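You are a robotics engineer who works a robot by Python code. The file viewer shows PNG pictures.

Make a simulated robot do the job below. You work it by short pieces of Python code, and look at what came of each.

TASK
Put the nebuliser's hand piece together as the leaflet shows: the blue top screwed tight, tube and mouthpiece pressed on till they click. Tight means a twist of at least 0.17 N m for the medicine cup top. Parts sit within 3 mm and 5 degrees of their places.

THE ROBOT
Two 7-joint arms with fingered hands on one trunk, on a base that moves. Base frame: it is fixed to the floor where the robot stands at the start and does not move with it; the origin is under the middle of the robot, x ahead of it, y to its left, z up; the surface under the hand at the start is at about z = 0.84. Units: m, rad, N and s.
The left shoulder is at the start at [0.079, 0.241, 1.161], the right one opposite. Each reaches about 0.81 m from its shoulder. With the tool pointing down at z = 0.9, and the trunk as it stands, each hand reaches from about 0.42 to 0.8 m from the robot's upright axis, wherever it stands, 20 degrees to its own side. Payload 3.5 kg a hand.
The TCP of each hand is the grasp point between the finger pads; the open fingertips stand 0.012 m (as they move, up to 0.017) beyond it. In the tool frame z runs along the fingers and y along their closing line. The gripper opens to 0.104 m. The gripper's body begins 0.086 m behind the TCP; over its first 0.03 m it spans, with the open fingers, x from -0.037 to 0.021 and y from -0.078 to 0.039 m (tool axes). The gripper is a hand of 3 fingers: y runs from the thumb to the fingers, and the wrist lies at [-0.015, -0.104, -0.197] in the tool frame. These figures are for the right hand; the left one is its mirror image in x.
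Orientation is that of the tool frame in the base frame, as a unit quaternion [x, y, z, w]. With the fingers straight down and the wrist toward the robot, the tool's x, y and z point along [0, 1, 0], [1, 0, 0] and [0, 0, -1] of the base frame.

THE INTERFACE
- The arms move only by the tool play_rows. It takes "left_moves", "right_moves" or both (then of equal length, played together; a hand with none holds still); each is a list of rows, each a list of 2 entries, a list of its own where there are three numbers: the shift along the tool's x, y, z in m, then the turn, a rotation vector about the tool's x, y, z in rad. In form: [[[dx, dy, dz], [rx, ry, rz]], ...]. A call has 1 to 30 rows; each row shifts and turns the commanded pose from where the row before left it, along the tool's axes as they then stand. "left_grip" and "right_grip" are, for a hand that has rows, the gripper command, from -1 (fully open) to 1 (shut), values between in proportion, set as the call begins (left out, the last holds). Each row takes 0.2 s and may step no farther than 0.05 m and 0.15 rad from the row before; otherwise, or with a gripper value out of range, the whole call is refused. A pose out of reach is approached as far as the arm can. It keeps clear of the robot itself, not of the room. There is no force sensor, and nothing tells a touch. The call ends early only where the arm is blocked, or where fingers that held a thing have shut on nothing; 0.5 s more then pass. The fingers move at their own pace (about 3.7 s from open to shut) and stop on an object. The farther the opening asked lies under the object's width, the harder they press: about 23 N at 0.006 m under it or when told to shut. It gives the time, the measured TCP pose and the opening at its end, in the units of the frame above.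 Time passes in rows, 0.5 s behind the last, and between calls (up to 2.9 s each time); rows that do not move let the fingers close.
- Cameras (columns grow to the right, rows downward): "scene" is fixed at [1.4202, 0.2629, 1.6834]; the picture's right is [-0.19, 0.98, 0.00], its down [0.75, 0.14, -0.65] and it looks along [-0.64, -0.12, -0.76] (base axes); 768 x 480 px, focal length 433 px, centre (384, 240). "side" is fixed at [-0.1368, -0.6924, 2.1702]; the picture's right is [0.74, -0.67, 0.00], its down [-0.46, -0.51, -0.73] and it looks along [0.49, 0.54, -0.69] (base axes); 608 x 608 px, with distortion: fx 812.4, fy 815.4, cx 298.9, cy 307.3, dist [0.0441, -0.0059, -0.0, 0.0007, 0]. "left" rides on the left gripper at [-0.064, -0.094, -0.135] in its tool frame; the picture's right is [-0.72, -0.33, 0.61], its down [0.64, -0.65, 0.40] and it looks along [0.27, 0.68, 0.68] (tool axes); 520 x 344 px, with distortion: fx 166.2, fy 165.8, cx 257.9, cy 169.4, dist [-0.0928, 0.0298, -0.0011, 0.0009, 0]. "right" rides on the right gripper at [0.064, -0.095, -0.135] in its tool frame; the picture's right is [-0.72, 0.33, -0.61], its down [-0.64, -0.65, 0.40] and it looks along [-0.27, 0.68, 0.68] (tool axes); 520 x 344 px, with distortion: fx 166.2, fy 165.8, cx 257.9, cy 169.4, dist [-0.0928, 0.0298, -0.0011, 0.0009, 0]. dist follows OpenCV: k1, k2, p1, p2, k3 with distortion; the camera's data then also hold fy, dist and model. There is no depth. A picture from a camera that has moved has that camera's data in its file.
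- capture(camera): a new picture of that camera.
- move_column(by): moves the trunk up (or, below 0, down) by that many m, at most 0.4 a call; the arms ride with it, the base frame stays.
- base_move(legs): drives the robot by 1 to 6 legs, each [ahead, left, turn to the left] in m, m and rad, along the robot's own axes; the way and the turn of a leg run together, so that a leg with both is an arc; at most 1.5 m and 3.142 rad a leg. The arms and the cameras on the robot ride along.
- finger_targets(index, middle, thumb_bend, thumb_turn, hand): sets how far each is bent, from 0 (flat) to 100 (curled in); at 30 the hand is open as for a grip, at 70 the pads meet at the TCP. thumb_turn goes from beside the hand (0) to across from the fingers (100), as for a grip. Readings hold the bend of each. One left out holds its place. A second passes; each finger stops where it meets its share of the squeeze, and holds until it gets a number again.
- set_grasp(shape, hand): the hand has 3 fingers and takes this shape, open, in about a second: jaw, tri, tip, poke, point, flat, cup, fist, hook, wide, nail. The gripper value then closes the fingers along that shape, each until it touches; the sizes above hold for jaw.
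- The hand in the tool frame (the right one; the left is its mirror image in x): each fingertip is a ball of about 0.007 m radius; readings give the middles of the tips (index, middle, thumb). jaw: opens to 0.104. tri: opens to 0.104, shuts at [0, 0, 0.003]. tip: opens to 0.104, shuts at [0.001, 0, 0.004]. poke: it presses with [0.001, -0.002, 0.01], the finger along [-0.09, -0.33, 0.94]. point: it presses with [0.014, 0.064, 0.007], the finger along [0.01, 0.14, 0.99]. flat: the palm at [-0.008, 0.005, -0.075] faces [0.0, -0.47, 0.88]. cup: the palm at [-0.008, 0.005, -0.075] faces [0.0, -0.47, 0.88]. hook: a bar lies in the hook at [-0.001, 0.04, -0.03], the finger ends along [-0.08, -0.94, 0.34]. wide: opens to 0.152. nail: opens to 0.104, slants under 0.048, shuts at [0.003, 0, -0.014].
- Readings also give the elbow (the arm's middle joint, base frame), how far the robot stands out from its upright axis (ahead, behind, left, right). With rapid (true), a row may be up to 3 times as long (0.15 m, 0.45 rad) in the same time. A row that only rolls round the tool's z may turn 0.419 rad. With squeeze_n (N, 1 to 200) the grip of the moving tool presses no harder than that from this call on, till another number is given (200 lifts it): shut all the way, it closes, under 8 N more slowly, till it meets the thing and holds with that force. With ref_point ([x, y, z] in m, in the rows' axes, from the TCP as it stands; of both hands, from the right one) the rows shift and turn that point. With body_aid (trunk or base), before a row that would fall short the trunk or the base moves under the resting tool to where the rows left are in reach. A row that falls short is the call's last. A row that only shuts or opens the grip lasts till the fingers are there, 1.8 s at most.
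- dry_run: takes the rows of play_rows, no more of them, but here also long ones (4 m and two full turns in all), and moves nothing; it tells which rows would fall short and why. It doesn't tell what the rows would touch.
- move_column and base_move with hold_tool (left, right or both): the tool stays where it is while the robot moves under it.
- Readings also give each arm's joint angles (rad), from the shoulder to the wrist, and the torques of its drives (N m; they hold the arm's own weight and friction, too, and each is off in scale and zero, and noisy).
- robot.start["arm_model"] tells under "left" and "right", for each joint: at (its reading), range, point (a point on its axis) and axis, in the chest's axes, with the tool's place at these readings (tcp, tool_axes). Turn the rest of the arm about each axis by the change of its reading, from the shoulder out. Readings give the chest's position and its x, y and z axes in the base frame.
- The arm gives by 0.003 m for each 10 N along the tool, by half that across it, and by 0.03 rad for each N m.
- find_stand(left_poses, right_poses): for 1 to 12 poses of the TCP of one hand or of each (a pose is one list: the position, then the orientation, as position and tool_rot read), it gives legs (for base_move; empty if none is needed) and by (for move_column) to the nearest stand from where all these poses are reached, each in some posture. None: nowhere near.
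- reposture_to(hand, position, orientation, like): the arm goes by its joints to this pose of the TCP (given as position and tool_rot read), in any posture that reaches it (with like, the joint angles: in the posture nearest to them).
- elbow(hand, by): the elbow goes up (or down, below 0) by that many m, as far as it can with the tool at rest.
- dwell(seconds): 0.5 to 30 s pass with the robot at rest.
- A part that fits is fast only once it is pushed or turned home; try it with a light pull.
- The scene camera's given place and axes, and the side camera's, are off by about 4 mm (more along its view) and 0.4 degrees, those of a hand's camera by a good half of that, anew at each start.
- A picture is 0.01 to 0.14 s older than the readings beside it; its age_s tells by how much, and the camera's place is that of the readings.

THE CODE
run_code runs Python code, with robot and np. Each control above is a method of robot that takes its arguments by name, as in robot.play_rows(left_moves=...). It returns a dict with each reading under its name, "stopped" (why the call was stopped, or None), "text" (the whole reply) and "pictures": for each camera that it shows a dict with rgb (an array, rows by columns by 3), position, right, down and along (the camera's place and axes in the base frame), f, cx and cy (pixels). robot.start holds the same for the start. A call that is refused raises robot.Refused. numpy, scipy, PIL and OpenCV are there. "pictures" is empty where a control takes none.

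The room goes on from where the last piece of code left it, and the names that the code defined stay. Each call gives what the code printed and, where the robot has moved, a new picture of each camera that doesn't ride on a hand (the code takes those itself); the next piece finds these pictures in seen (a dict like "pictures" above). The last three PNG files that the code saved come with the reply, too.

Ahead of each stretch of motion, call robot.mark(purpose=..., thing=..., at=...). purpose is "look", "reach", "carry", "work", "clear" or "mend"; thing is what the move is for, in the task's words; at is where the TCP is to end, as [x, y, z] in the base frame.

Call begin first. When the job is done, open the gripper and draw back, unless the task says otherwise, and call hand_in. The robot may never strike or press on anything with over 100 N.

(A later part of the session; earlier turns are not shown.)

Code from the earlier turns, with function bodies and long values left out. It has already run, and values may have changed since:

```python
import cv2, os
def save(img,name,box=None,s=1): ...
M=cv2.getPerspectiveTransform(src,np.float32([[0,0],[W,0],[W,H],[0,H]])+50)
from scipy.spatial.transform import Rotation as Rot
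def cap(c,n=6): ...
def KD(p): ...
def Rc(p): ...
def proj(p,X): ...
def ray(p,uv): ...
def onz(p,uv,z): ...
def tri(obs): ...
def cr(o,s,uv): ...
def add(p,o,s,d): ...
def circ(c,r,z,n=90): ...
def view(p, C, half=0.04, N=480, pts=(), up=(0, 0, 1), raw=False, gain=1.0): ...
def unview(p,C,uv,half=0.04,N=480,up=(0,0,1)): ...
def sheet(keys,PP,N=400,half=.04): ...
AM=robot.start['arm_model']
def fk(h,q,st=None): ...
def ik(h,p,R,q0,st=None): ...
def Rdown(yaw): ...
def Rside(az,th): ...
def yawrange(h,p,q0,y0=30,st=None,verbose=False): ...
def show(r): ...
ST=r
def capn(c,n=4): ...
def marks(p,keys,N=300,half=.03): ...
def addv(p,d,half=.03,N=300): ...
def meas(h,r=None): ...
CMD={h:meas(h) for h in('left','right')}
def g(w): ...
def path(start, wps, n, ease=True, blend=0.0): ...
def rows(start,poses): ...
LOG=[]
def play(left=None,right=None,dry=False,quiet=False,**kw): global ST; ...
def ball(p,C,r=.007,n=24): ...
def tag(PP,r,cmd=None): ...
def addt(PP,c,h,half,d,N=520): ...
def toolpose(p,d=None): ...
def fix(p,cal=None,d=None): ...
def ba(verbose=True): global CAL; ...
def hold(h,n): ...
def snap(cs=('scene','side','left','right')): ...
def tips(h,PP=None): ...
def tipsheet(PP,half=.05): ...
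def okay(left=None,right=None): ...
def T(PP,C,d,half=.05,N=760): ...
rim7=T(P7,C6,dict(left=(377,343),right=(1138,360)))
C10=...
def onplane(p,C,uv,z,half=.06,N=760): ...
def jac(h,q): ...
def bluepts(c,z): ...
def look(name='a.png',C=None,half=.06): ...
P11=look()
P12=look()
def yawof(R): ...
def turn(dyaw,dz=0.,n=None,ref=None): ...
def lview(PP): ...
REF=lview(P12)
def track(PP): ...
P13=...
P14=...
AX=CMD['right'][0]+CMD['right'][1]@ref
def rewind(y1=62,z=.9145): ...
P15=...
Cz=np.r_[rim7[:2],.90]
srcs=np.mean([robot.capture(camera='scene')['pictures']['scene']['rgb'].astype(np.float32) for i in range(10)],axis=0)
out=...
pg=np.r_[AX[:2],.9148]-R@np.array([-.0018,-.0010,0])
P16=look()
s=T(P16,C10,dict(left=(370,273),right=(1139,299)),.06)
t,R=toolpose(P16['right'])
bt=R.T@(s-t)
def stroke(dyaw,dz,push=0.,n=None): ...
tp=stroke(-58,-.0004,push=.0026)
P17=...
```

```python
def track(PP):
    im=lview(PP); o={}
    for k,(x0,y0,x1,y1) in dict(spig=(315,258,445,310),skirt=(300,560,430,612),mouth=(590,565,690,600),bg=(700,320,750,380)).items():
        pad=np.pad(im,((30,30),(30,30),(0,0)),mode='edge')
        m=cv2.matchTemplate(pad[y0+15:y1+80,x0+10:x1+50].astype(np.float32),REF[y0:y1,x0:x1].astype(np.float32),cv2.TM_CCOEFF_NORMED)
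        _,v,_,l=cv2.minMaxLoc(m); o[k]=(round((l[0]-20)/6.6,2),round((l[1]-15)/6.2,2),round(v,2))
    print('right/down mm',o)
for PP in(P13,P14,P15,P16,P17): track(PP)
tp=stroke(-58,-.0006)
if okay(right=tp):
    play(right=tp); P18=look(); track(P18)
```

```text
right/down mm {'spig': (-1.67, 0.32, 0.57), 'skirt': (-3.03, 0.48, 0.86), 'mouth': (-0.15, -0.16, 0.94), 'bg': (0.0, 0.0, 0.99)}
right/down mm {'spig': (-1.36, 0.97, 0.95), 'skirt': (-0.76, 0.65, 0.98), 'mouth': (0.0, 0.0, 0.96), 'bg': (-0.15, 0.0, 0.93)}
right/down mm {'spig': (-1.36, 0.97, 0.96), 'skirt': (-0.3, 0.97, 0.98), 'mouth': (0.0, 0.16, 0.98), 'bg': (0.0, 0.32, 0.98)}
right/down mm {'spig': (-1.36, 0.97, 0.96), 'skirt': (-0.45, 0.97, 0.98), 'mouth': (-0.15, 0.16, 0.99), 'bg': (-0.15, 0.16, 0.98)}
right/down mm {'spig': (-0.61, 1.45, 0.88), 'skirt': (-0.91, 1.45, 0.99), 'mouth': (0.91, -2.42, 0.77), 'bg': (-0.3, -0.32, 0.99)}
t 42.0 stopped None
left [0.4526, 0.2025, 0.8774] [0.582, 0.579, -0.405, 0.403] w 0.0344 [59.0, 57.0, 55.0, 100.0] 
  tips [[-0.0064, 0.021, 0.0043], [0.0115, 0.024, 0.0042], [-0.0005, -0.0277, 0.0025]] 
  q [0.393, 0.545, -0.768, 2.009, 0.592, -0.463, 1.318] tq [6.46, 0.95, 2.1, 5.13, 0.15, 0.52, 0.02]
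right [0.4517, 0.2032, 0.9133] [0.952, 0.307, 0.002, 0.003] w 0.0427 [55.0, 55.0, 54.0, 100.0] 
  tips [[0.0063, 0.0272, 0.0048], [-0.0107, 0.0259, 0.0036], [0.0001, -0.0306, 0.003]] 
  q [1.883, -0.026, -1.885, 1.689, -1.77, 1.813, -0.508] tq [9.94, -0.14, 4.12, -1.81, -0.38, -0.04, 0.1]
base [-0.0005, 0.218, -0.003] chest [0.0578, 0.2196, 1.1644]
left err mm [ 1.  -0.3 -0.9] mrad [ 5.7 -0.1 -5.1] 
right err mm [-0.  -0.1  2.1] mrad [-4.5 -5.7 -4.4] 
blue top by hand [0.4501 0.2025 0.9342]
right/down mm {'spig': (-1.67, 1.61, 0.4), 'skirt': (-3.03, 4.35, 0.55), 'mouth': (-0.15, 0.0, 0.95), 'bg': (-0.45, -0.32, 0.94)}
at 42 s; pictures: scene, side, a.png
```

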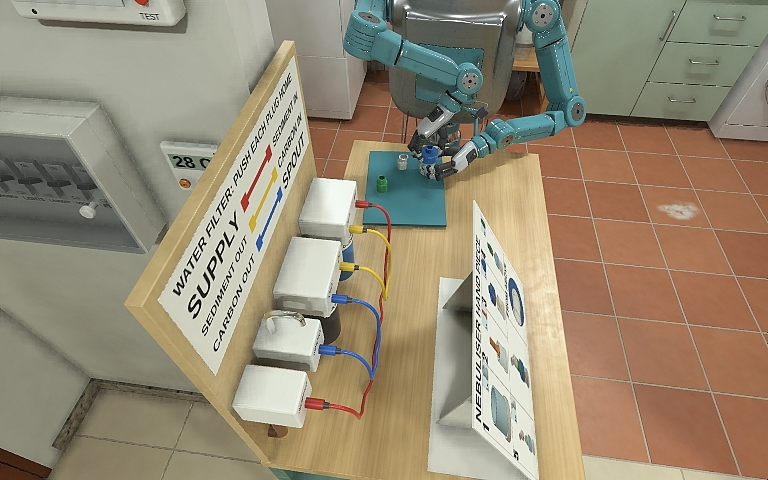

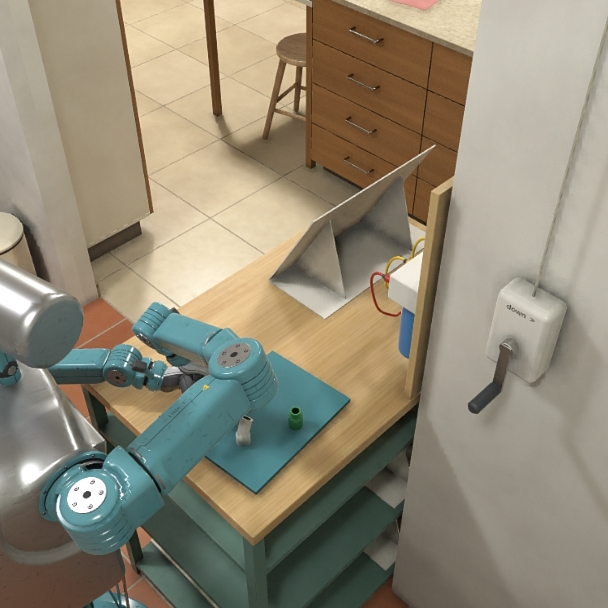

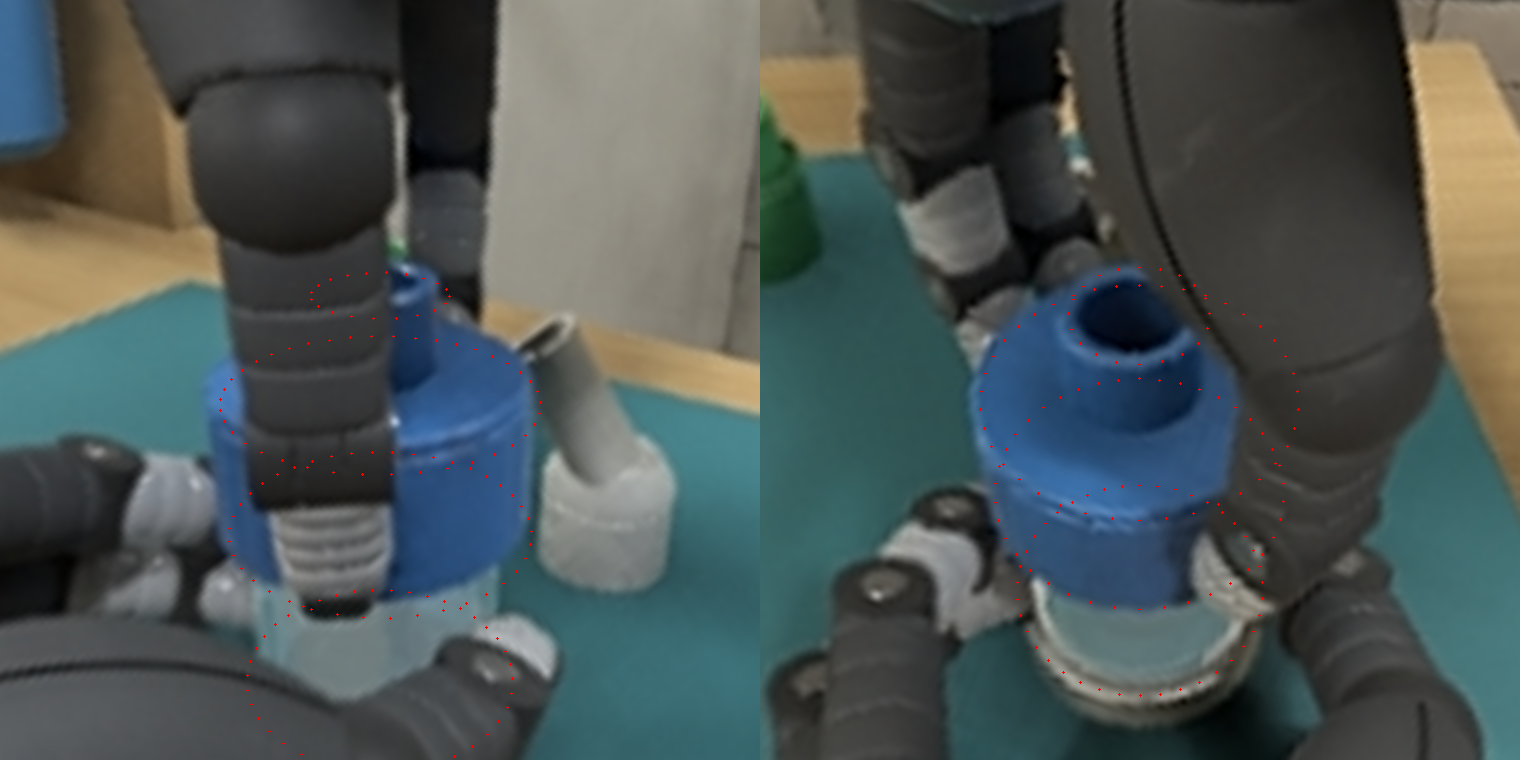

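```python
def frames(h,q,st):
    m=AM[h]; R=np.eye(3); t=np.zeros(3); pts=[]; ax=[]
    for i in range(7):
        p=np.array(m['point'][i]); a=np.array(m['axis'][i]); a/=np.linalg.norm(a)
        pts.append(R@p+t); ax.append(R@a)
        Ri=Rot.from_rotvec(a*(q[i]-m['at'][i])).as_matrix(); t=R@(p-Ri@p)+t; R=R@Ri
    C=np.array(st['chest axes']).T
    return np.array(pts)@C.T,np.array(ax)@C.T,C@R@np.array(m['tool_axes']).T
def greg(h,r):
    pts,ax,Rt=frames(h,r[h+'_joint angles'],r); up=np.array([0,0,9.81]); cols=[]
    for P_,nj in(((pts[1]+pts[3])/2,3),(pts[2],2),((pts[3]+pts[5])/2,4),(pts[4],4),(pts[5],5)):
        cols.append([ax[j]@np.cross(P_-pts[j],up) if j<nj else 0 for j in range(7)])
    for k in range(3): cols.append([ax[j]@np.cross(Rt[:,k]*.1,up) for j in range(7)])
    return np.c_[np.array(cols).T,np.diag([.3,.3,.2,.2,.05,.05,.03])]
SIG=np.array([.3,.35,.2,.2,.07,.08,.03])
for i,l in enumerate(LOG): print(i,l[1]['time'],l[1]['right_joint torques'])
FREE=[robot.start]+[l[1] for l in LOG if l[1]['time'] in(5.4,7.3,8.5,12.5,16.7,19.4,26.3,36.9) or 19.5<l[1]['time']<22]
def fitg():
    global GP
    A=np.vstack([greg('right',r)/SIG[:,None] for r in FREE]); b=np.concatenate([np.array(r['right_joint torques'])/SIG for r in FREE])
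    GP=np.linalg.solve(A.T@A+np.eye(A.shape[1])*.5,A.T@b); print(GP,'res',((A@GP-b).reshape(-1,7)*SIG).std(axis=0))
fitg()
def wrench(r,ref=None):
    J=jac('right',np.array(r['right_joint angles'])); A=J.T/SIG[:,None]
    b=(np.array(r['right_joint torques'])-greg('right',r)@GP)/SIG
    H=np.linalg.inv(A.T@A+np.diag([1/100,1/100,1/900,1/.15**2,1/.15**2,1]))
    return H@A.T@b,np.sqrt(np.diag(H))
for l in LOG[3:]:
    w,e=wrench(l[1]); print(l[1]['time'],np.round(w,2),np.round(e[[2,5]],2))
```

```text
0 5.4 [10.82, -0.76, 5.03, -0.71, -0.39, 0.37, -0.03]
1 7.3 [11.33, -0.3, 5.07, -0.01, -0.37, 0.31, -0.07]
2 8.5 [10.59, -0.21, 4.76, -0.21, -0.45, 0.27, -0.03]
3 12.5 [10.1, -0.66, 5.12, -0.31, -0.32, -0.26, -0.02]
4 14.9 [9.55, 0.26, 4.69, 0.41, -0.11, -0.07, -0.03]
5 16.7 [10.63, -0.33, 5.33, -0.57, -0.15, -0.2, -0.07]
6 19.4 [13.05, -0.72, 5.25, -0.4, -0.17, -0.4, -0.02]
7 20.7 [12.88, -0.89, 5.31, -0.4, -0.12, -0.39, -0.09]
8 22.5 [13.13, -0.3, 5.3, -0.23, -0.12, -0.33, -0.06]
9 26.3 [10.35, -0.41, 5.21, -0.29, -0.04, -0.5, -0.03]
10 27.6 [9.28, -0.48, 4.34, -0.26, -0.06, -0.33, -0.06]
11 28.4 [8.49, -0.85, 2.96, -0.43, 0.12, 0.16, -0.1]
12 31.1 [8.22, -0.99, 2.91, -0.68, 0.13, -0.28, 0.01]
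13 33.4 [9.16, -0.07, 2.42, -1.41, -0.09, -0.59, -0.04]
14 36.9 [10.57, -0.21, 5.05, -0.94, 0.0, -0.44, -0.01]
15 38.2 [10.82, 0.43, 4.85, -1.37, 0.0, -0.35, -0.09]
16 40.1 [9.73, -0.46, 3.99, -1.46, -0.35, 0.17, 0.04]
17 42.0 [9.94, -0.14, 4.12, -1.81, -0.38, -0.04, 0.1]
[ 1.1761  0.9223  1.5193  0.4435  0.6633  0.0196  0.5752 -0.2291  0.3825 -1.3475 -0.4173 -1.9884  2.5667  1.1335 -1.7845] res [0.2228 0.2275 0.1382 0.187  0.0506 0.0473 0.0265]
12.5 [-0.29  0.53 -0.61 -0.02 -0.1  -0.06] [0.61 0.08]
14.9 [-1.24 -1.3  -0.72  0.1  -0.08 -0.03] [0.64 0.08]
16.7 [-0.03 -0.67  0.76 -0.01  0.14  0.07] [0.61 0.08]
19.4 [ 0.37  0.39 -0.29 -0.03  0.   -0.03] [0.56 0.08]
20.7 [ 0.55  0.28 -0.25 -0.02  0.09  0.08] [0.58 0.08]
22.5 [-0.28 -0.6   0.49  0.04  0.03  0.04] [0.58 0.08]
26.3 [ 0.12  0.38 -0.79  0.03 -0.   -0.01] [0.59 0.08]
27.6 [ 0.6   0.98 -3.64  0.04 -0.    0.  ] [0.6  0.08]
28.4 [ 0.38  0.56 -6.32 -0.08  0.07  0.02] [0.6  0.08]
31.1 [ 1.09  1.77 -7.81 -0.07  0.   -0.11] [0.59 0.08]
33.4 [ 2.44  0.79 -8.72  0.02  0.09 -0.12] [0.55 0.06]
36.9 [-0.72 -0.14  0.54  0.01 -0.05 -0.04] [0.75 0.09]
38.2 [-0.01 -1.51  1.07  0.09  0.07  0.09] [0.75 0.09]
40.1 [ 1.76  1.35 -3.22 -0.1   0.04 -0.13] [0.67 0.08]
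42.0 [ 2.37  2.2  -3.43 -0.08  0.08 -0.17] [0.58 0.08]
at 42 s; pictures: none, as the robot has not moved
```

```python
for k in range(2):
    tp=stroke(-30,-.0002)
    if not okay(right=tp): break
    play(right=tp); w,e=wrench(ST); print('WRENCH',np.round(w,2))
    if w[5]<-.33 or ST['stopped']: break
P19=look(); track(P19)
```

```text
t 43.3 stopped None
left [0.4526, 0.2024, 0.8774] [0.582, 0.579, -0.405, 0.403] w 0.0344 [59.0, 57.0, 56.0, 100.0] 
  tips [[-0.0072, 0.0224, 0.0039], [0.0115, 0.024, 0.0042], [-0.0006, -0.0271, 0.0034]] 
  q [0.393, 0.543, -0.77, 2.005, 0.59, -0.461, 1.316] tq [6.24, 1.93, 2.13, 5.35, 0.28, 0.69, 0.02]
right [0.4528, 0.2008, 0.9136] [0.999, 0.051, 0.001, 0.003] w 0.0424 [55.0, 55.0, 54.0, 100.0] 
  tips [[0.0063, 0.0272, 0.0048], [-0.0111, 0.0275, 0.0037], [0.0001, -0.0306, 0.003]] 
  q [1.747, -0.093, -1.763, 1.403, -1.649, 2.025, -0.201] tq [11.08, 0.37, 4.03, -1.07, -0.59, -0.26, 0.1]
base [-0.0005, 0.218, -0.003] chest [0.0585, 0.2203, 1.165]
left err mm [ 1.  -0.4 -0.9] mrad [ 5.7 -0.1 -5.1] 
right err mm [ 1.  -1.3  2.6] mrad [-5.9 -2.3 -2.7] 
WRENCH [ 3.43  1.45 -3.37  0.12 -0.03 -0.04]
t 44.5 stopped None
left [0.4527, 0.2022, 0.8774] [0.582, 0.579, -0.404, 0.404] w 0.0344 [59.0, 57.0, 56.0, 100.0] 
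  tips [[-0.0072, 0.0224, 0.0039], [0.0115, 0.024, 0.0042], [-0.0006, -0.0271, 0.0034]] 
  q [0.393, 0.543, -0.77, 2.007, 0.59, -0.463, 1.316] tq [5.96, 1.85, 2.01, 5.26, 0.27, 0.63, 0.0]
right [0.4522, 0.2007, 0.9135] [0.978, -0.207, -0.001, 0.003] w 0.0424 [55.0, 55.0, 54.0, 100.0] 
  tips [[0.0063, 0.0272, 0.0048], [-0.0111, 0.0275, 0.0037], [0.0001, -0.0306, 0.003]] 
  q [1.745, -0.145, -1.784, 1.138, -1.391, 2.03, 0.127] tq [11.18, 0.82, 3.44, -1.49, -0.51, -0.22, 0.1]
base [-0.0005, 0.218, -0.003] chest [0.0586, 0.2203, 1.1649]
left err mm [ 1.1 -0.6 -0.9] mrad [ 5.7 -2.4 -3.5] 
right err mm [ 1.  -0.3  2.7] mrad [-5.5  3.2  1.7] 
WRENCH [ 3.84  0.58 -3.91  0.09  0.   -0.14]
blue top by hand [0.4505 0.2024 0.9345]
right/down mm {'spig': (-1.36, 1.29, 0.95), 'skirt': (-1.36, 0.81, 0.98), 'mouth': (0.0, 0.0, 0.97), 'bg': (-0.3, -0.16, 0.93)}
at 45 s; pictures: scene, side, a.png
```

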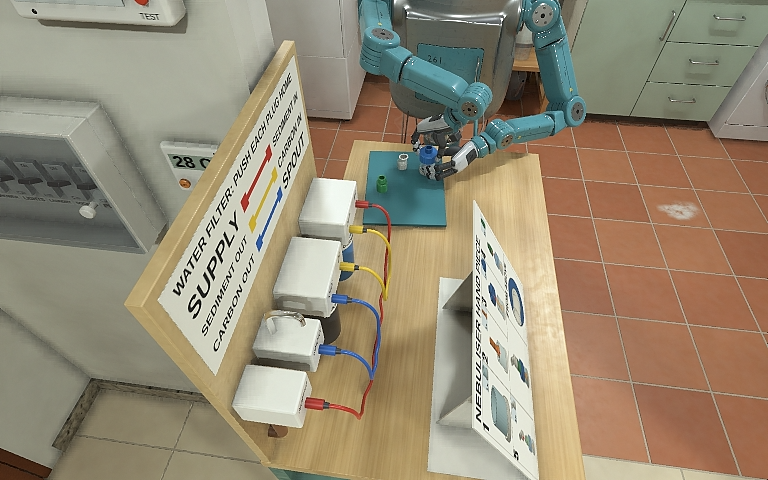

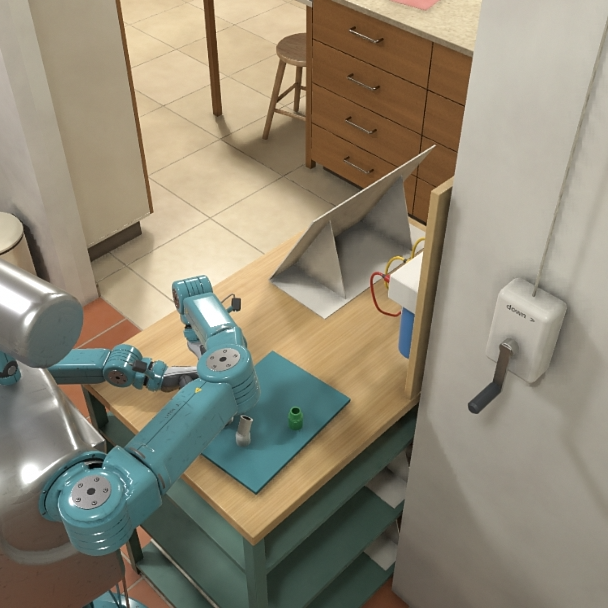

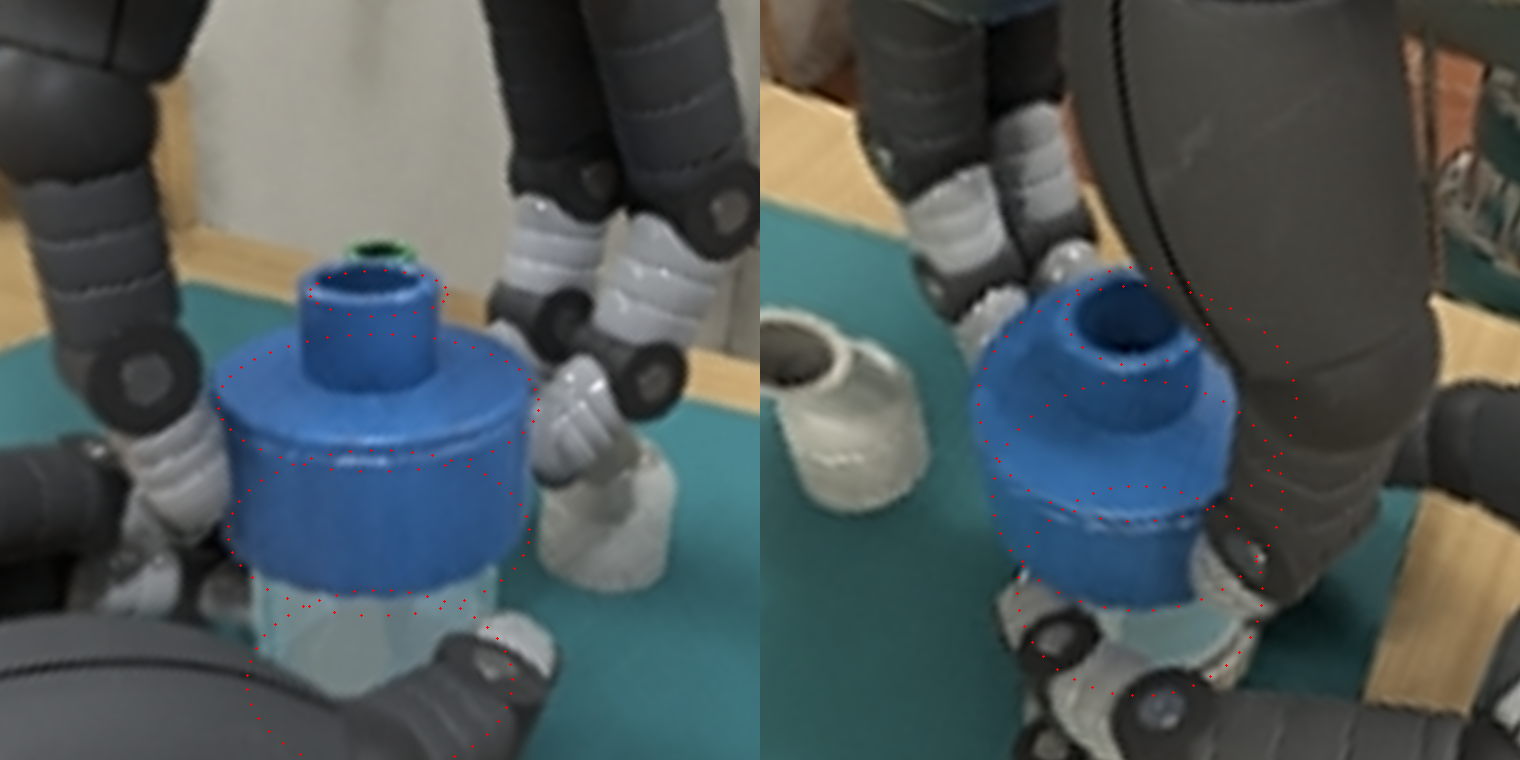

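```python
def enh(im,k=3.5,s=25):
    f=im.astype(np.float32); b=cv2.GaussianBlur(f,(0,0),s); return np.clip(b+(f-b)*k,0,255).astype(np.uint8)
Cz=np.r_[rim7[:2],.875]
seq=(P12,P13,P14,P16,P17,P19)
ims=[enh(view(PP['left'],Cz,.028,500)) for PP in seq]
save(np.vstack([np.hstack(ims[:3]),np.hstack(ims[3:])]),'a.png')
def rv(PP):
    p=dict(P16['right']); p['rgb']=PP['right']['rgb']; return view(p,np.r_[rim7[:2],.905],.04,500)
ims=[enh(rv(PP),2.5) for PP in (P12,P14,P16,P17,P18,P19)]
save(np.vstack([np.hstack(ims[:3]),np.hstack(ims[3:])]),'b.png')
for l in LOG[8:]: print(l[1]['time'],l[1]['left_joint torques'])
base=np.mean([l[1]['left_joint torques'] for l in LOG[1:3]],axis=0)
for l in LOG[3:]:
    J=jac('left',np.array(l[1]['left_joint angles'])); A=J.T/SIG[:,None]; b=(np.array(l[1]['left_joint torques'])-base)/SIG
    H=np.linalg.inv(A.T@A+np.diag([1/100,1/100,1/900,1/.1**2,1/.1**2,1])); print(l[1]['time'],np.round(H@A.T@b,2),np.round(np.sqrt(np.diag(H))[5],2))
```

```text
22.5 [6.8, 2.11, 3.13, 4.44, -0.04, 0.59, -0.01]
26.3 [6.5, 2.04, 3.06, 4.41, -0.03, 0.56, 0.03]
27.6 [6.42, 2.13, 3.09, 4.54, -0.01, 0.83, -0.01]
28.4 [7.01, 2.82, 3.15, 4.07, 0.13, 0.64, -0.02]
31.1 [6.39, 1.91, 2.49, 4.99, 0.24, 0.4, 0.11]
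33.4 [6.1, 1.11, 1.78, 4.83, 0.34, 0.66, 0.03]
36.9 [5.86, 1.98, 2.42, 3.77, -0.11, 0.3, -0.13]
38.2 [6.36, 3.14, 2.39, 3.6, 0.03, 0.18, -0.07]
40.1 [6.17, 2.16, 2.9, 4.83, 0.11, 0.71, 0.02]
42.0 [6.46, 0.95, 2.1, 5.13, 0.15, 0.52, 0.02]
43.3 [6.24, 1.93, 2.13, 5.35, 0.28, 0.69, 0.02]
44.5 [5.96, 1.85, 2.01, 5.26, 0.27, 0.63, 0.0]
12.5 [ 0.1  -0.33 -0.72 -0.01  0.    0.07] 0.24
14.9 [ 2.01 -1.41 -1.64 -0.1   0.   -0.14] 0.24
16.7 [ 0.15 -0.1  -1.03 -0.01  0.02  0.1 ] 0.24
19.4 [ 0.22 -0.29 -0.87 -0.03  0.02  0.02] 0.24
20.7 [ 0.75 -1.05 -1.21 -0.03  0.02 -0.04] 0.24
22.5 [ 0.45 -0.53 -1.23 -0.03  0.02  0.05] 0.24
26.3 [-0.13 -0.64 -1.37 -0.03  0.02  0.24] 0.24
27.6 [-0.39 -0.2  -0.93 -0.1  -0.06  0.14] 0.24
28.4 [ 1.24  0.88 -1.4  -0.16  0.11 -0.49] 0.24
31.1 [-2.08 -0.36 -0.81 -0.01  0.15  0.21] 0.24
33.4 [-0.75 -3.33 -1.73 -0.13  0.06 -0.04] 0.24
36.9 [ 0.66 -1.97 -3.32 -0.04 -0.04  0.04] 0.24
38.2 [ 0.43  0.22 -3.12 -0.09  0.1  -0.28] 0.24
40.1 [-1.82  0.58 -0.6  -0.08 -0.    0.16] 0.24
42.0 [-0.87 -3.37 -1.28  0.02  0.05  0.22] 0.24
43.3 [-2.89 -0.28 -0.34 -0.07  0.04  0.05] 0.24
44.5 [-3.08 -0.49 -0.69 -0.06  0.02  0.09] 0.24
at 45 s; pictures: a.png, b.png
```

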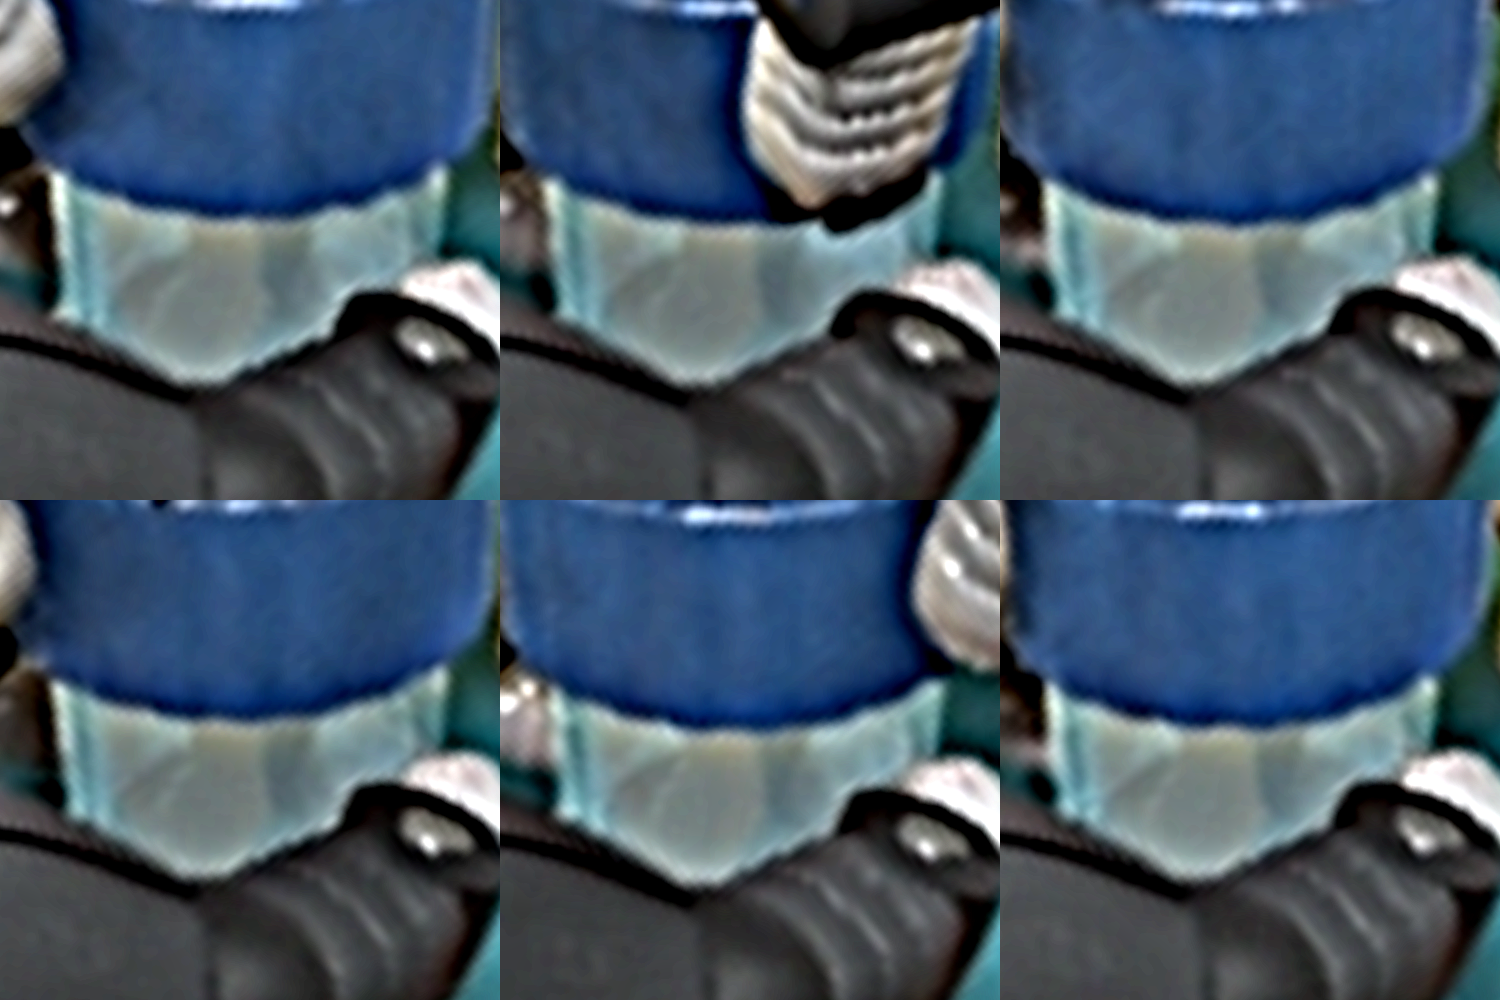

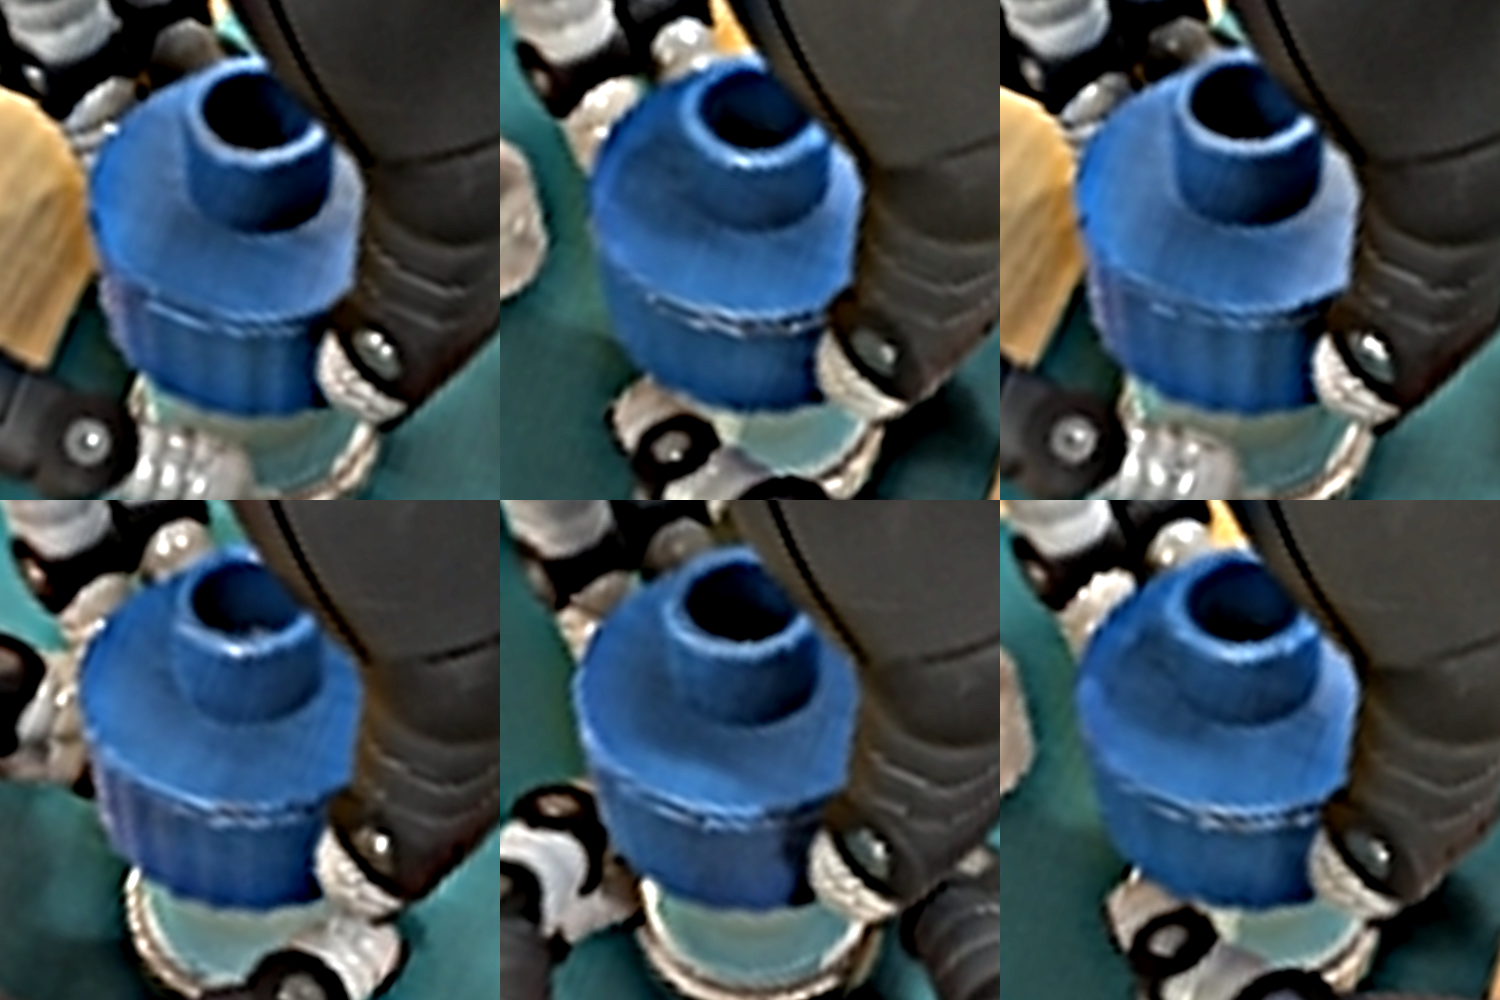

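```python
print('P17');T(P17,C10,dict(left=(373,281),right=(1135,313)),.06)
print('P19');T(P19,C10,dict(left=(369,283),right=(1132,322)),.06)
p,R=CMD['right']; pu=p+[-.0006,0,.0045]
robot.mark(purpose='work',thing='blue top: light pull to check that the thread holds',at=pu.tolist())
play(right=path(CMD['right'],[(pu,R)],3)); print('WRENCH',np.round(wrench(ST)[0],2))
P20=look(); track(P20)
```

```text
P17
[0.4488 0.2048 0.937 ] [array([0.3, 0.6]), array([ 0.1, -0.6])]
P19
[0.4526 0.2026 0.9352] [array([-0.4,  0.1]), array([ 0.3, -0.3])]
t 45.4 stopped None
left [0.4527, 0.2025, 0.8776] [0.582, 0.579, -0.405, 0.403] w 0.0344 [59.0, 57.0, 56.0, 100.0] 
  tips [[-0.0072, 0.0224, 0.0039], [0.0105, 0.024, 0.0031], [-0.0032, -0.0265, 0.0026]] 
  q [0.393, 0.543, -0.768, 2.009, 0.59, -0.463, 1.318] tq [5.59, 2.03, 2.41, 5.03, 0.17, 0.55, 0.01]
right [0.4517, 0.2001, 0.9144] [0.978, -0.207, 0.0, 0.002] w 0.0422 [55.0, 55.0, 54.0, 100.0] 
  tips [[0.0063, 0.0272, 0.0048], [-0.0111, 0.0275, 0.0037], [0.001, -0.0314, 0.003]] 
  q [1.747, -0.145, -1.78, 1.141, -1.388, 2.03, 0.131] tq [13.66, 0.04, 4.59, -1.05, 0.01, 0.34, -0.03]
base [-0.0005, 0.218, -0.003] chest [0.059, 0.2203, 1.1648]
left err mm [ 1.1 -0.3 -0.7] mrad [ 5.7 -0.1 -5.1] 
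right err mm [ 1.1 -0.9 -0.9] mrad [-3.9  0.8  1.7] 
WRENCH [ 1.88  1.46  2.74  0.15  0.04 -0.04]
blue top by hand [0.4497 0.2025 0.9364]
right/down mm {'spig': (-1.52, 1.13, 0.93), 'skirt': (-1.21, 0.65, 0.98), 'mouth': (0.0, 0.16, 0.94), 'bg': (-0.76, -0.32, 0.92)}
at 45 s; pictures: scene, side, a.png
```

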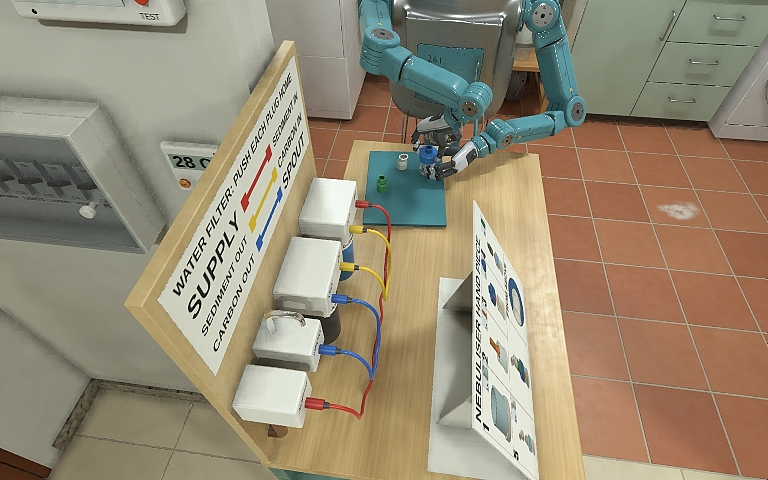

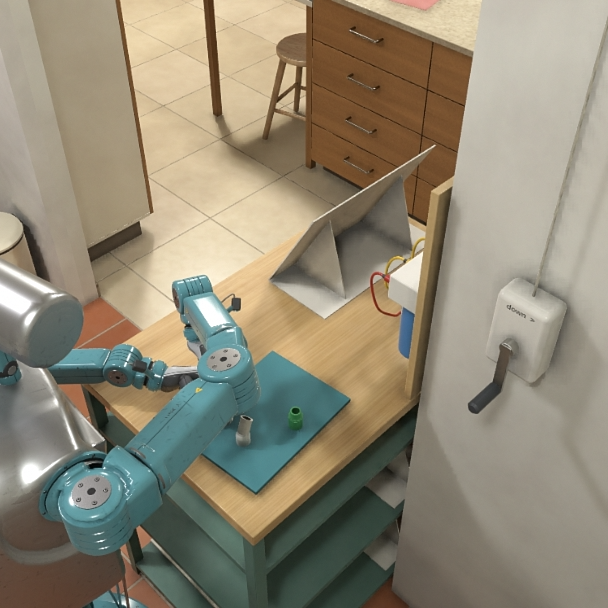

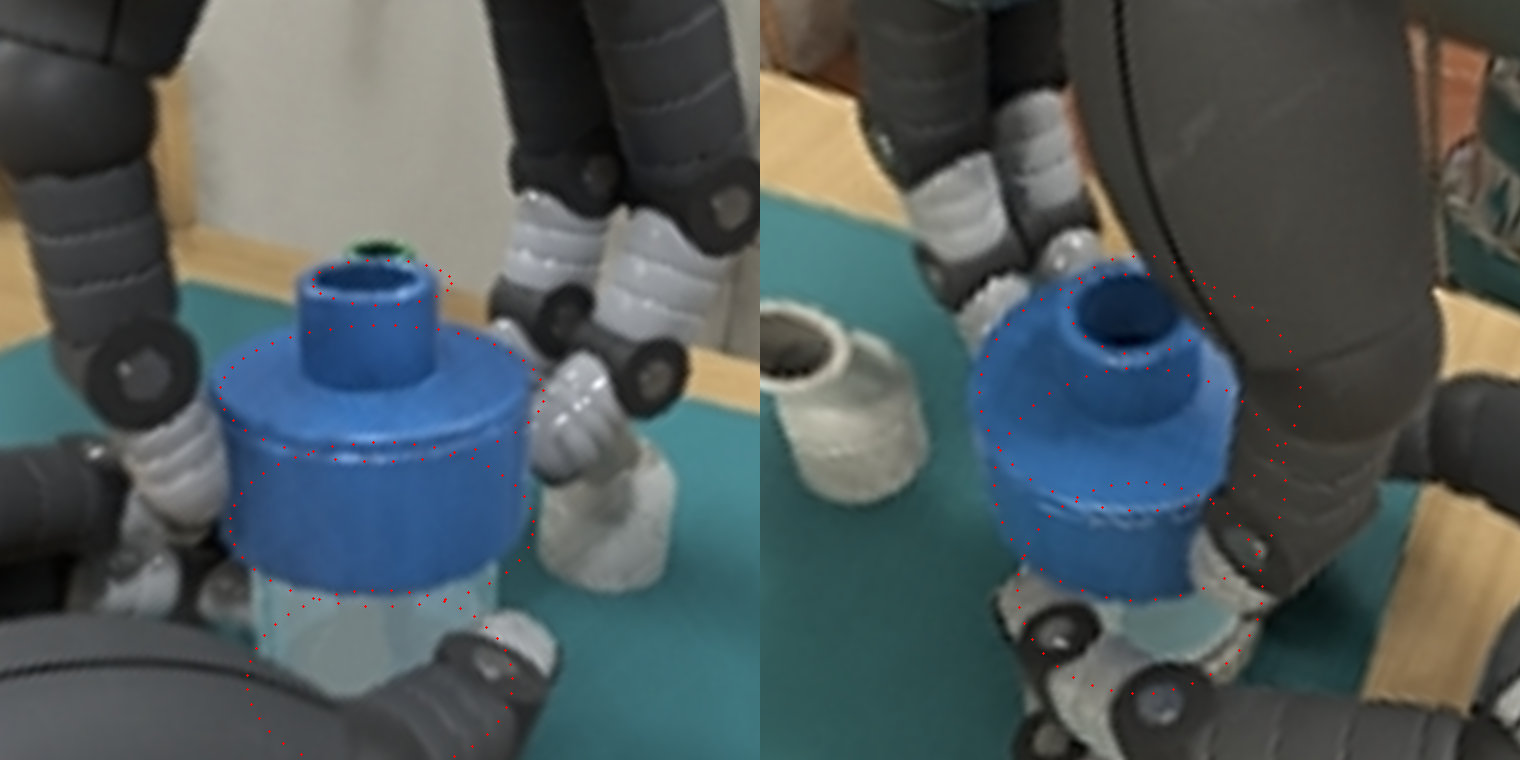

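```python
AX[:2]+=[-.0010,-.0003]
tp=stroke(-16,-.0001,push=.0022,n=4)
if okay(right=tp):
    robot.mark(purpose='work',thing='blue top: screw it tight on the medicine cup',at=tp[-1][0].tolist())
    p,R=CMD['right']
    tp=[(p+[-.0002,-.0002,-.001],R),(p+[-.0004,-.0003,-.002],R)]+stroke(-16,-.0001,push=.0022,n=4)[1:]
    play(left=hold('left',len(tp)),right=tp,left_grip=1,right_grip=1,squeeze_n=200)
    rs=[ST,robot.dwell(seconds=.5)]
    for r in rs: print(r['right_joint torques'],r['left_joint torques'],'WRENCH',np.round(wrench(r)[0],2))
    P21=look(); track(P21)
```

```text
t 46.8 stopped None
left [0.4526, 0.2021, 0.8774] [0.582, 0.579, -0.405, 0.403] w 0.033 [59.0, 57.0, 56.0, 100.0] 
  tips [[-0.008, 0.0225, 0.0036], [0.0105, 0.024, 0.0031], [-0.0007, -0.0271, 0.0032]] 
  q [0.391, 0.543, -0.768, 2.011, 0.588, -0.466, 1.318] tq [6.17, 1.53, 2.45, 4.38, -0.02, 0.4, 0.05]
right [0.4506, 0.2002, 0.9138] [0.94, -0.342, 0.0, 0.003] w 0.0386 [55.0, 55.0, 55.0, 100.0] 
  tips [[0.0051, 0.0268, 0.0032], [-0.0111, 0.0275, 0.0037], [0.0004, -0.0307, 0.0031]] 
  q [1.74, -0.143, -1.782, 1.037, -1.262, 2.014, 0.323] tq [12.67, 0.03, 3.3, -1.48, -0.01, 0.71, 0.06]
base [-0.0005, 0.218, -0.003] chest [0.0597, 0.2209, 1.1646]
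left err mm [ 1.  -0.7 -0.9] mrad [ 5.7 -0.1 -5.1] 
right err mm [ 0.9 -0.1  0.8] mrad [-5.6  2.1  0.2] 
[12.67, 0.03, 3.3, -1.48, -0.01, 0.71, 0.06] [6.17, 1.53, 2.45, 4.38, -0.02, 0.4, 0.05] WRENCH [ 1.51 -0.82  0.35 -0.03  0.05 -0.08]
[12.81, 0.85, 3.45, -1.18, -0.05, 0.66, 0.02] [5.71, 2.04, 2.71, 4.53, 0.06, 0.47, 0.03] WRENCH [ 1.57 -1.28  0.53  0.1   0.01 -0.04]
blue top by hand [0.4497 0.202  0.9349]
right/down mm {'spig': (-0.15, 1.94, 0.95), 'skirt': (-1.21, 1.45, 0.98), 'mouth': (1.21, -0.81, 0.54), 'bg': (3.03, 0.65, 0.78)}
at 47 s; pictures: scene, side, a.png
```

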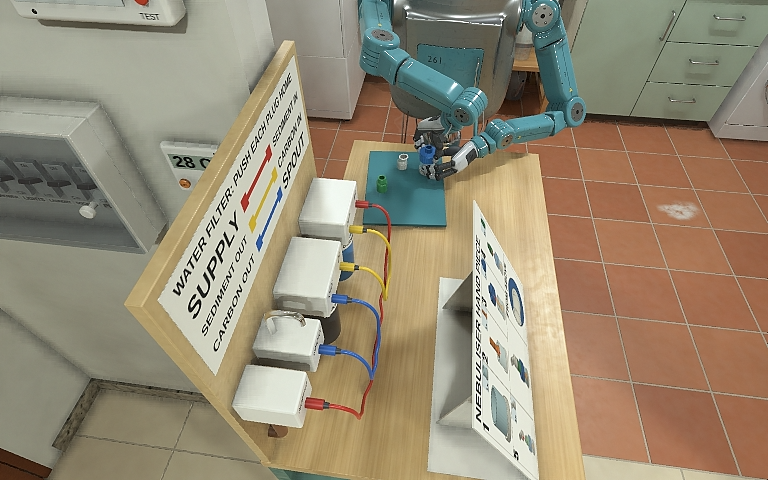

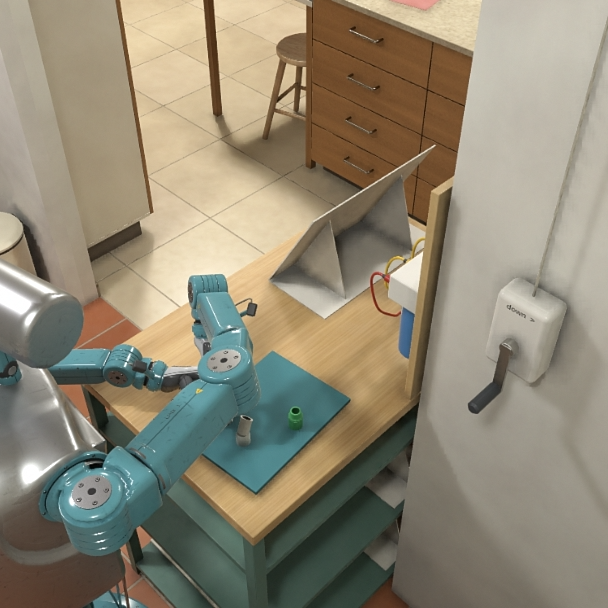

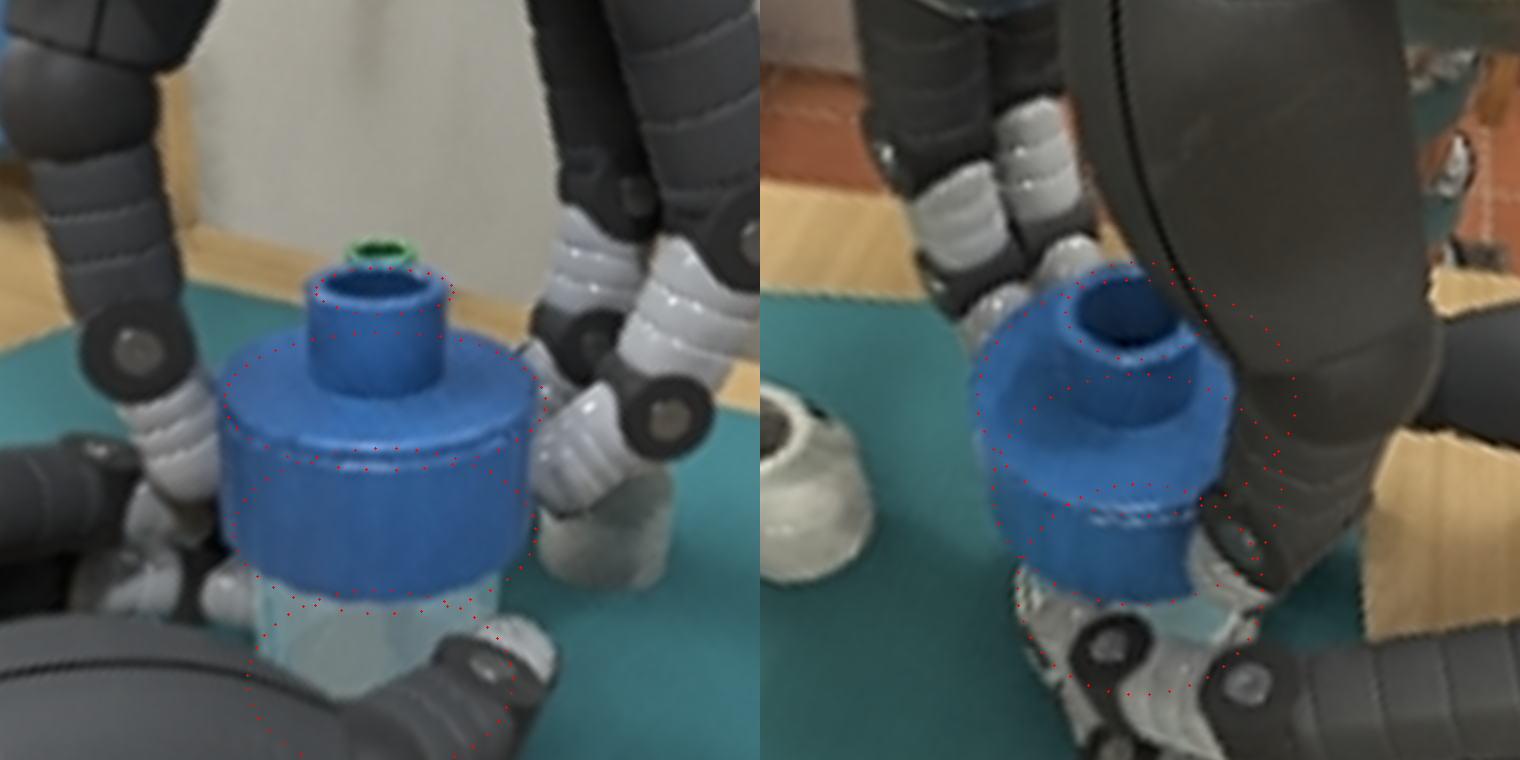

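```python
AX[:2]=[.4492,.2024]
tp=rewind(58,.9142)
R=tp[-1][1]; bt=np.array([-.0020,-.0008,-.021]); tp.append((np.r_[AX[:2],.9142]-R@np.r_[bt[:2],0],R))
if okay(right=tp):
    robot.mark(purpose='work',thing='blue top: wind the hand back for the next screwing stroke',at=tp[-1][0].tolist())
    play(right=tp,right_grip=g(.064)); FREE.append(ST)
    P22=look('b.png'); track(P22)
    robot.mark(purpose='work',thing='blue top: screw it tight on the medicine cup',at=tp[-1][0].tolist())
    play(right=hold('right',2),right_grip=1,squeeze_n=18,quiet=True); print('WRENCH',np.round(wrench(ST)[0],2))
    for k in range(2):
        tp=stroke(-42,-.00025,push=.0008 if k==0 else 0)
        if not okay(right=tp): break
        play(right=tp,quiet=True); w,e=wrench(ST); print(yawof(CMD['right'][1]),'WRENCH',np.round(w,2))
        if w[5]<-.25 or ST['stopped']: break
    P23=look(); track(P23)
```

```text
t 52.0 stopped None
left [0.452, 0.2023, 0.8779] [0.581, 0.578, -0.405, 0.405] w 0.0327 [60.0, 58.0, 56.0, 100.0] 
  tips [[-0.0052, 0.0209, 0.0024], [0.0112, 0.0233, 0.003], [0.0001, -0.0264, 0.0025]] 
  q [0.387, 0.541, -0.764, 2.014, 0.585, -0.468, 1.321] tq [6.07, 2.67, 2.67, 3.49, -0.17, 0.13, -0.1]
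right [0.4502, 0.2033, 0.9141] [0.276, 0.961, 0.0, 0.003] w 0.0654 [45.0, 46.0, 44.0, 99.0] 
  tips [[0.0054, 0.0386, 0.0037], [-0.0109, 0.0381, 0.004], [-0.0004, -0.0402, 0.0029]] 
  q [2.018, 0.492, -2.063, 2.032, -1.979, 0.607, -2.372] tq [10.07, -0.71, 5.21, -1.01, -0.05, -0.34, -0.03]
base [-0.0005, 0.218, -0.003] chest [0.0596, 0.2209, 1.1642]
left err mm [ 0.4 -0.5 -0.4] mrad [ 1.8 -2.4 -3.5] 
right err mm [ 2.3 -0.8 -0.1] mrad [-1.7 -5.8 -0.8] 
blue top by hand [0.4509 0.2024 0.9351]
right/down mm {'spig': (-1.97, 2.9, 0.97), 'skirt': (-1.52, 2.58, 0.98), 'mouth': (-0.15, 0.0, 0.99), 'bg': (0.15, 0.48, 0.96)}
left err mm [ 0.3 -0.8 -0.4] mrad [ 1.8 -2.4 -3.5] w 0.0325 tq [6.0, 2.78, 2.87, 3.08, -0.19, 0.09, -0.06]
right err mm [1.2 0.3 0.3] mrad [-1.1 -3.8 -2.8] w 0.0413 tq [10.33, -0.21, 4.88, -1.0, -0.09, 0.08, -0.06]
WRENCH [-0.51 -1.17  0.33 -0.14 -0.09 -0.11]
left err mm [ 0.3 -0.8 -0.2] mrad [ 3.8 -4.4 -3.8] w 0.0324 tq [6.15, 2.63, 2.58, 2.71, -0.09, 0.07, -0.03]
right err mm [0.1 0.6 0.3] mrad [ 1.6 -1.2  4.5] w 0.0405 tq [9.45, 0.11, 4.26, -0.96, -0.02, 0.35, -0.06]
16.000000000000004 WRENCH [-0.01 -0.82 -1.26 -0.08  0.13 -0.07]
left err mm [ 0.3 -0.7 -0.1] mrad [ 3.8 -4.4 -3.8] w 0.0324 tq [6.05, 2.68, 2.62, 2.66, -0.1, 0.0, -0.04]
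right err mm [ 0.5 -0.3  2. ] mrad [ 0.   0.  -4.3] w 0.0405 tq [10.32, -0.21, 5.01, -0.76, -0.15, 0.53, 0.0]
-26.0 WRENCH [-0.8   0.18  0.91 -0.07  0.05 -0.13]
blue top by hand [0.45   0.2023 0.9344]
right/down mm {'spig': (-2.42, 4.03, 0.68), 'skirt': (-3.03, 3.55, 0.92), 'mouth': (-0.61, 0.48, 0.94), 'bg': (-0.45, 0.48, 0.99)}
at 56 s; pictures: scene, side, b.png, a.png
```

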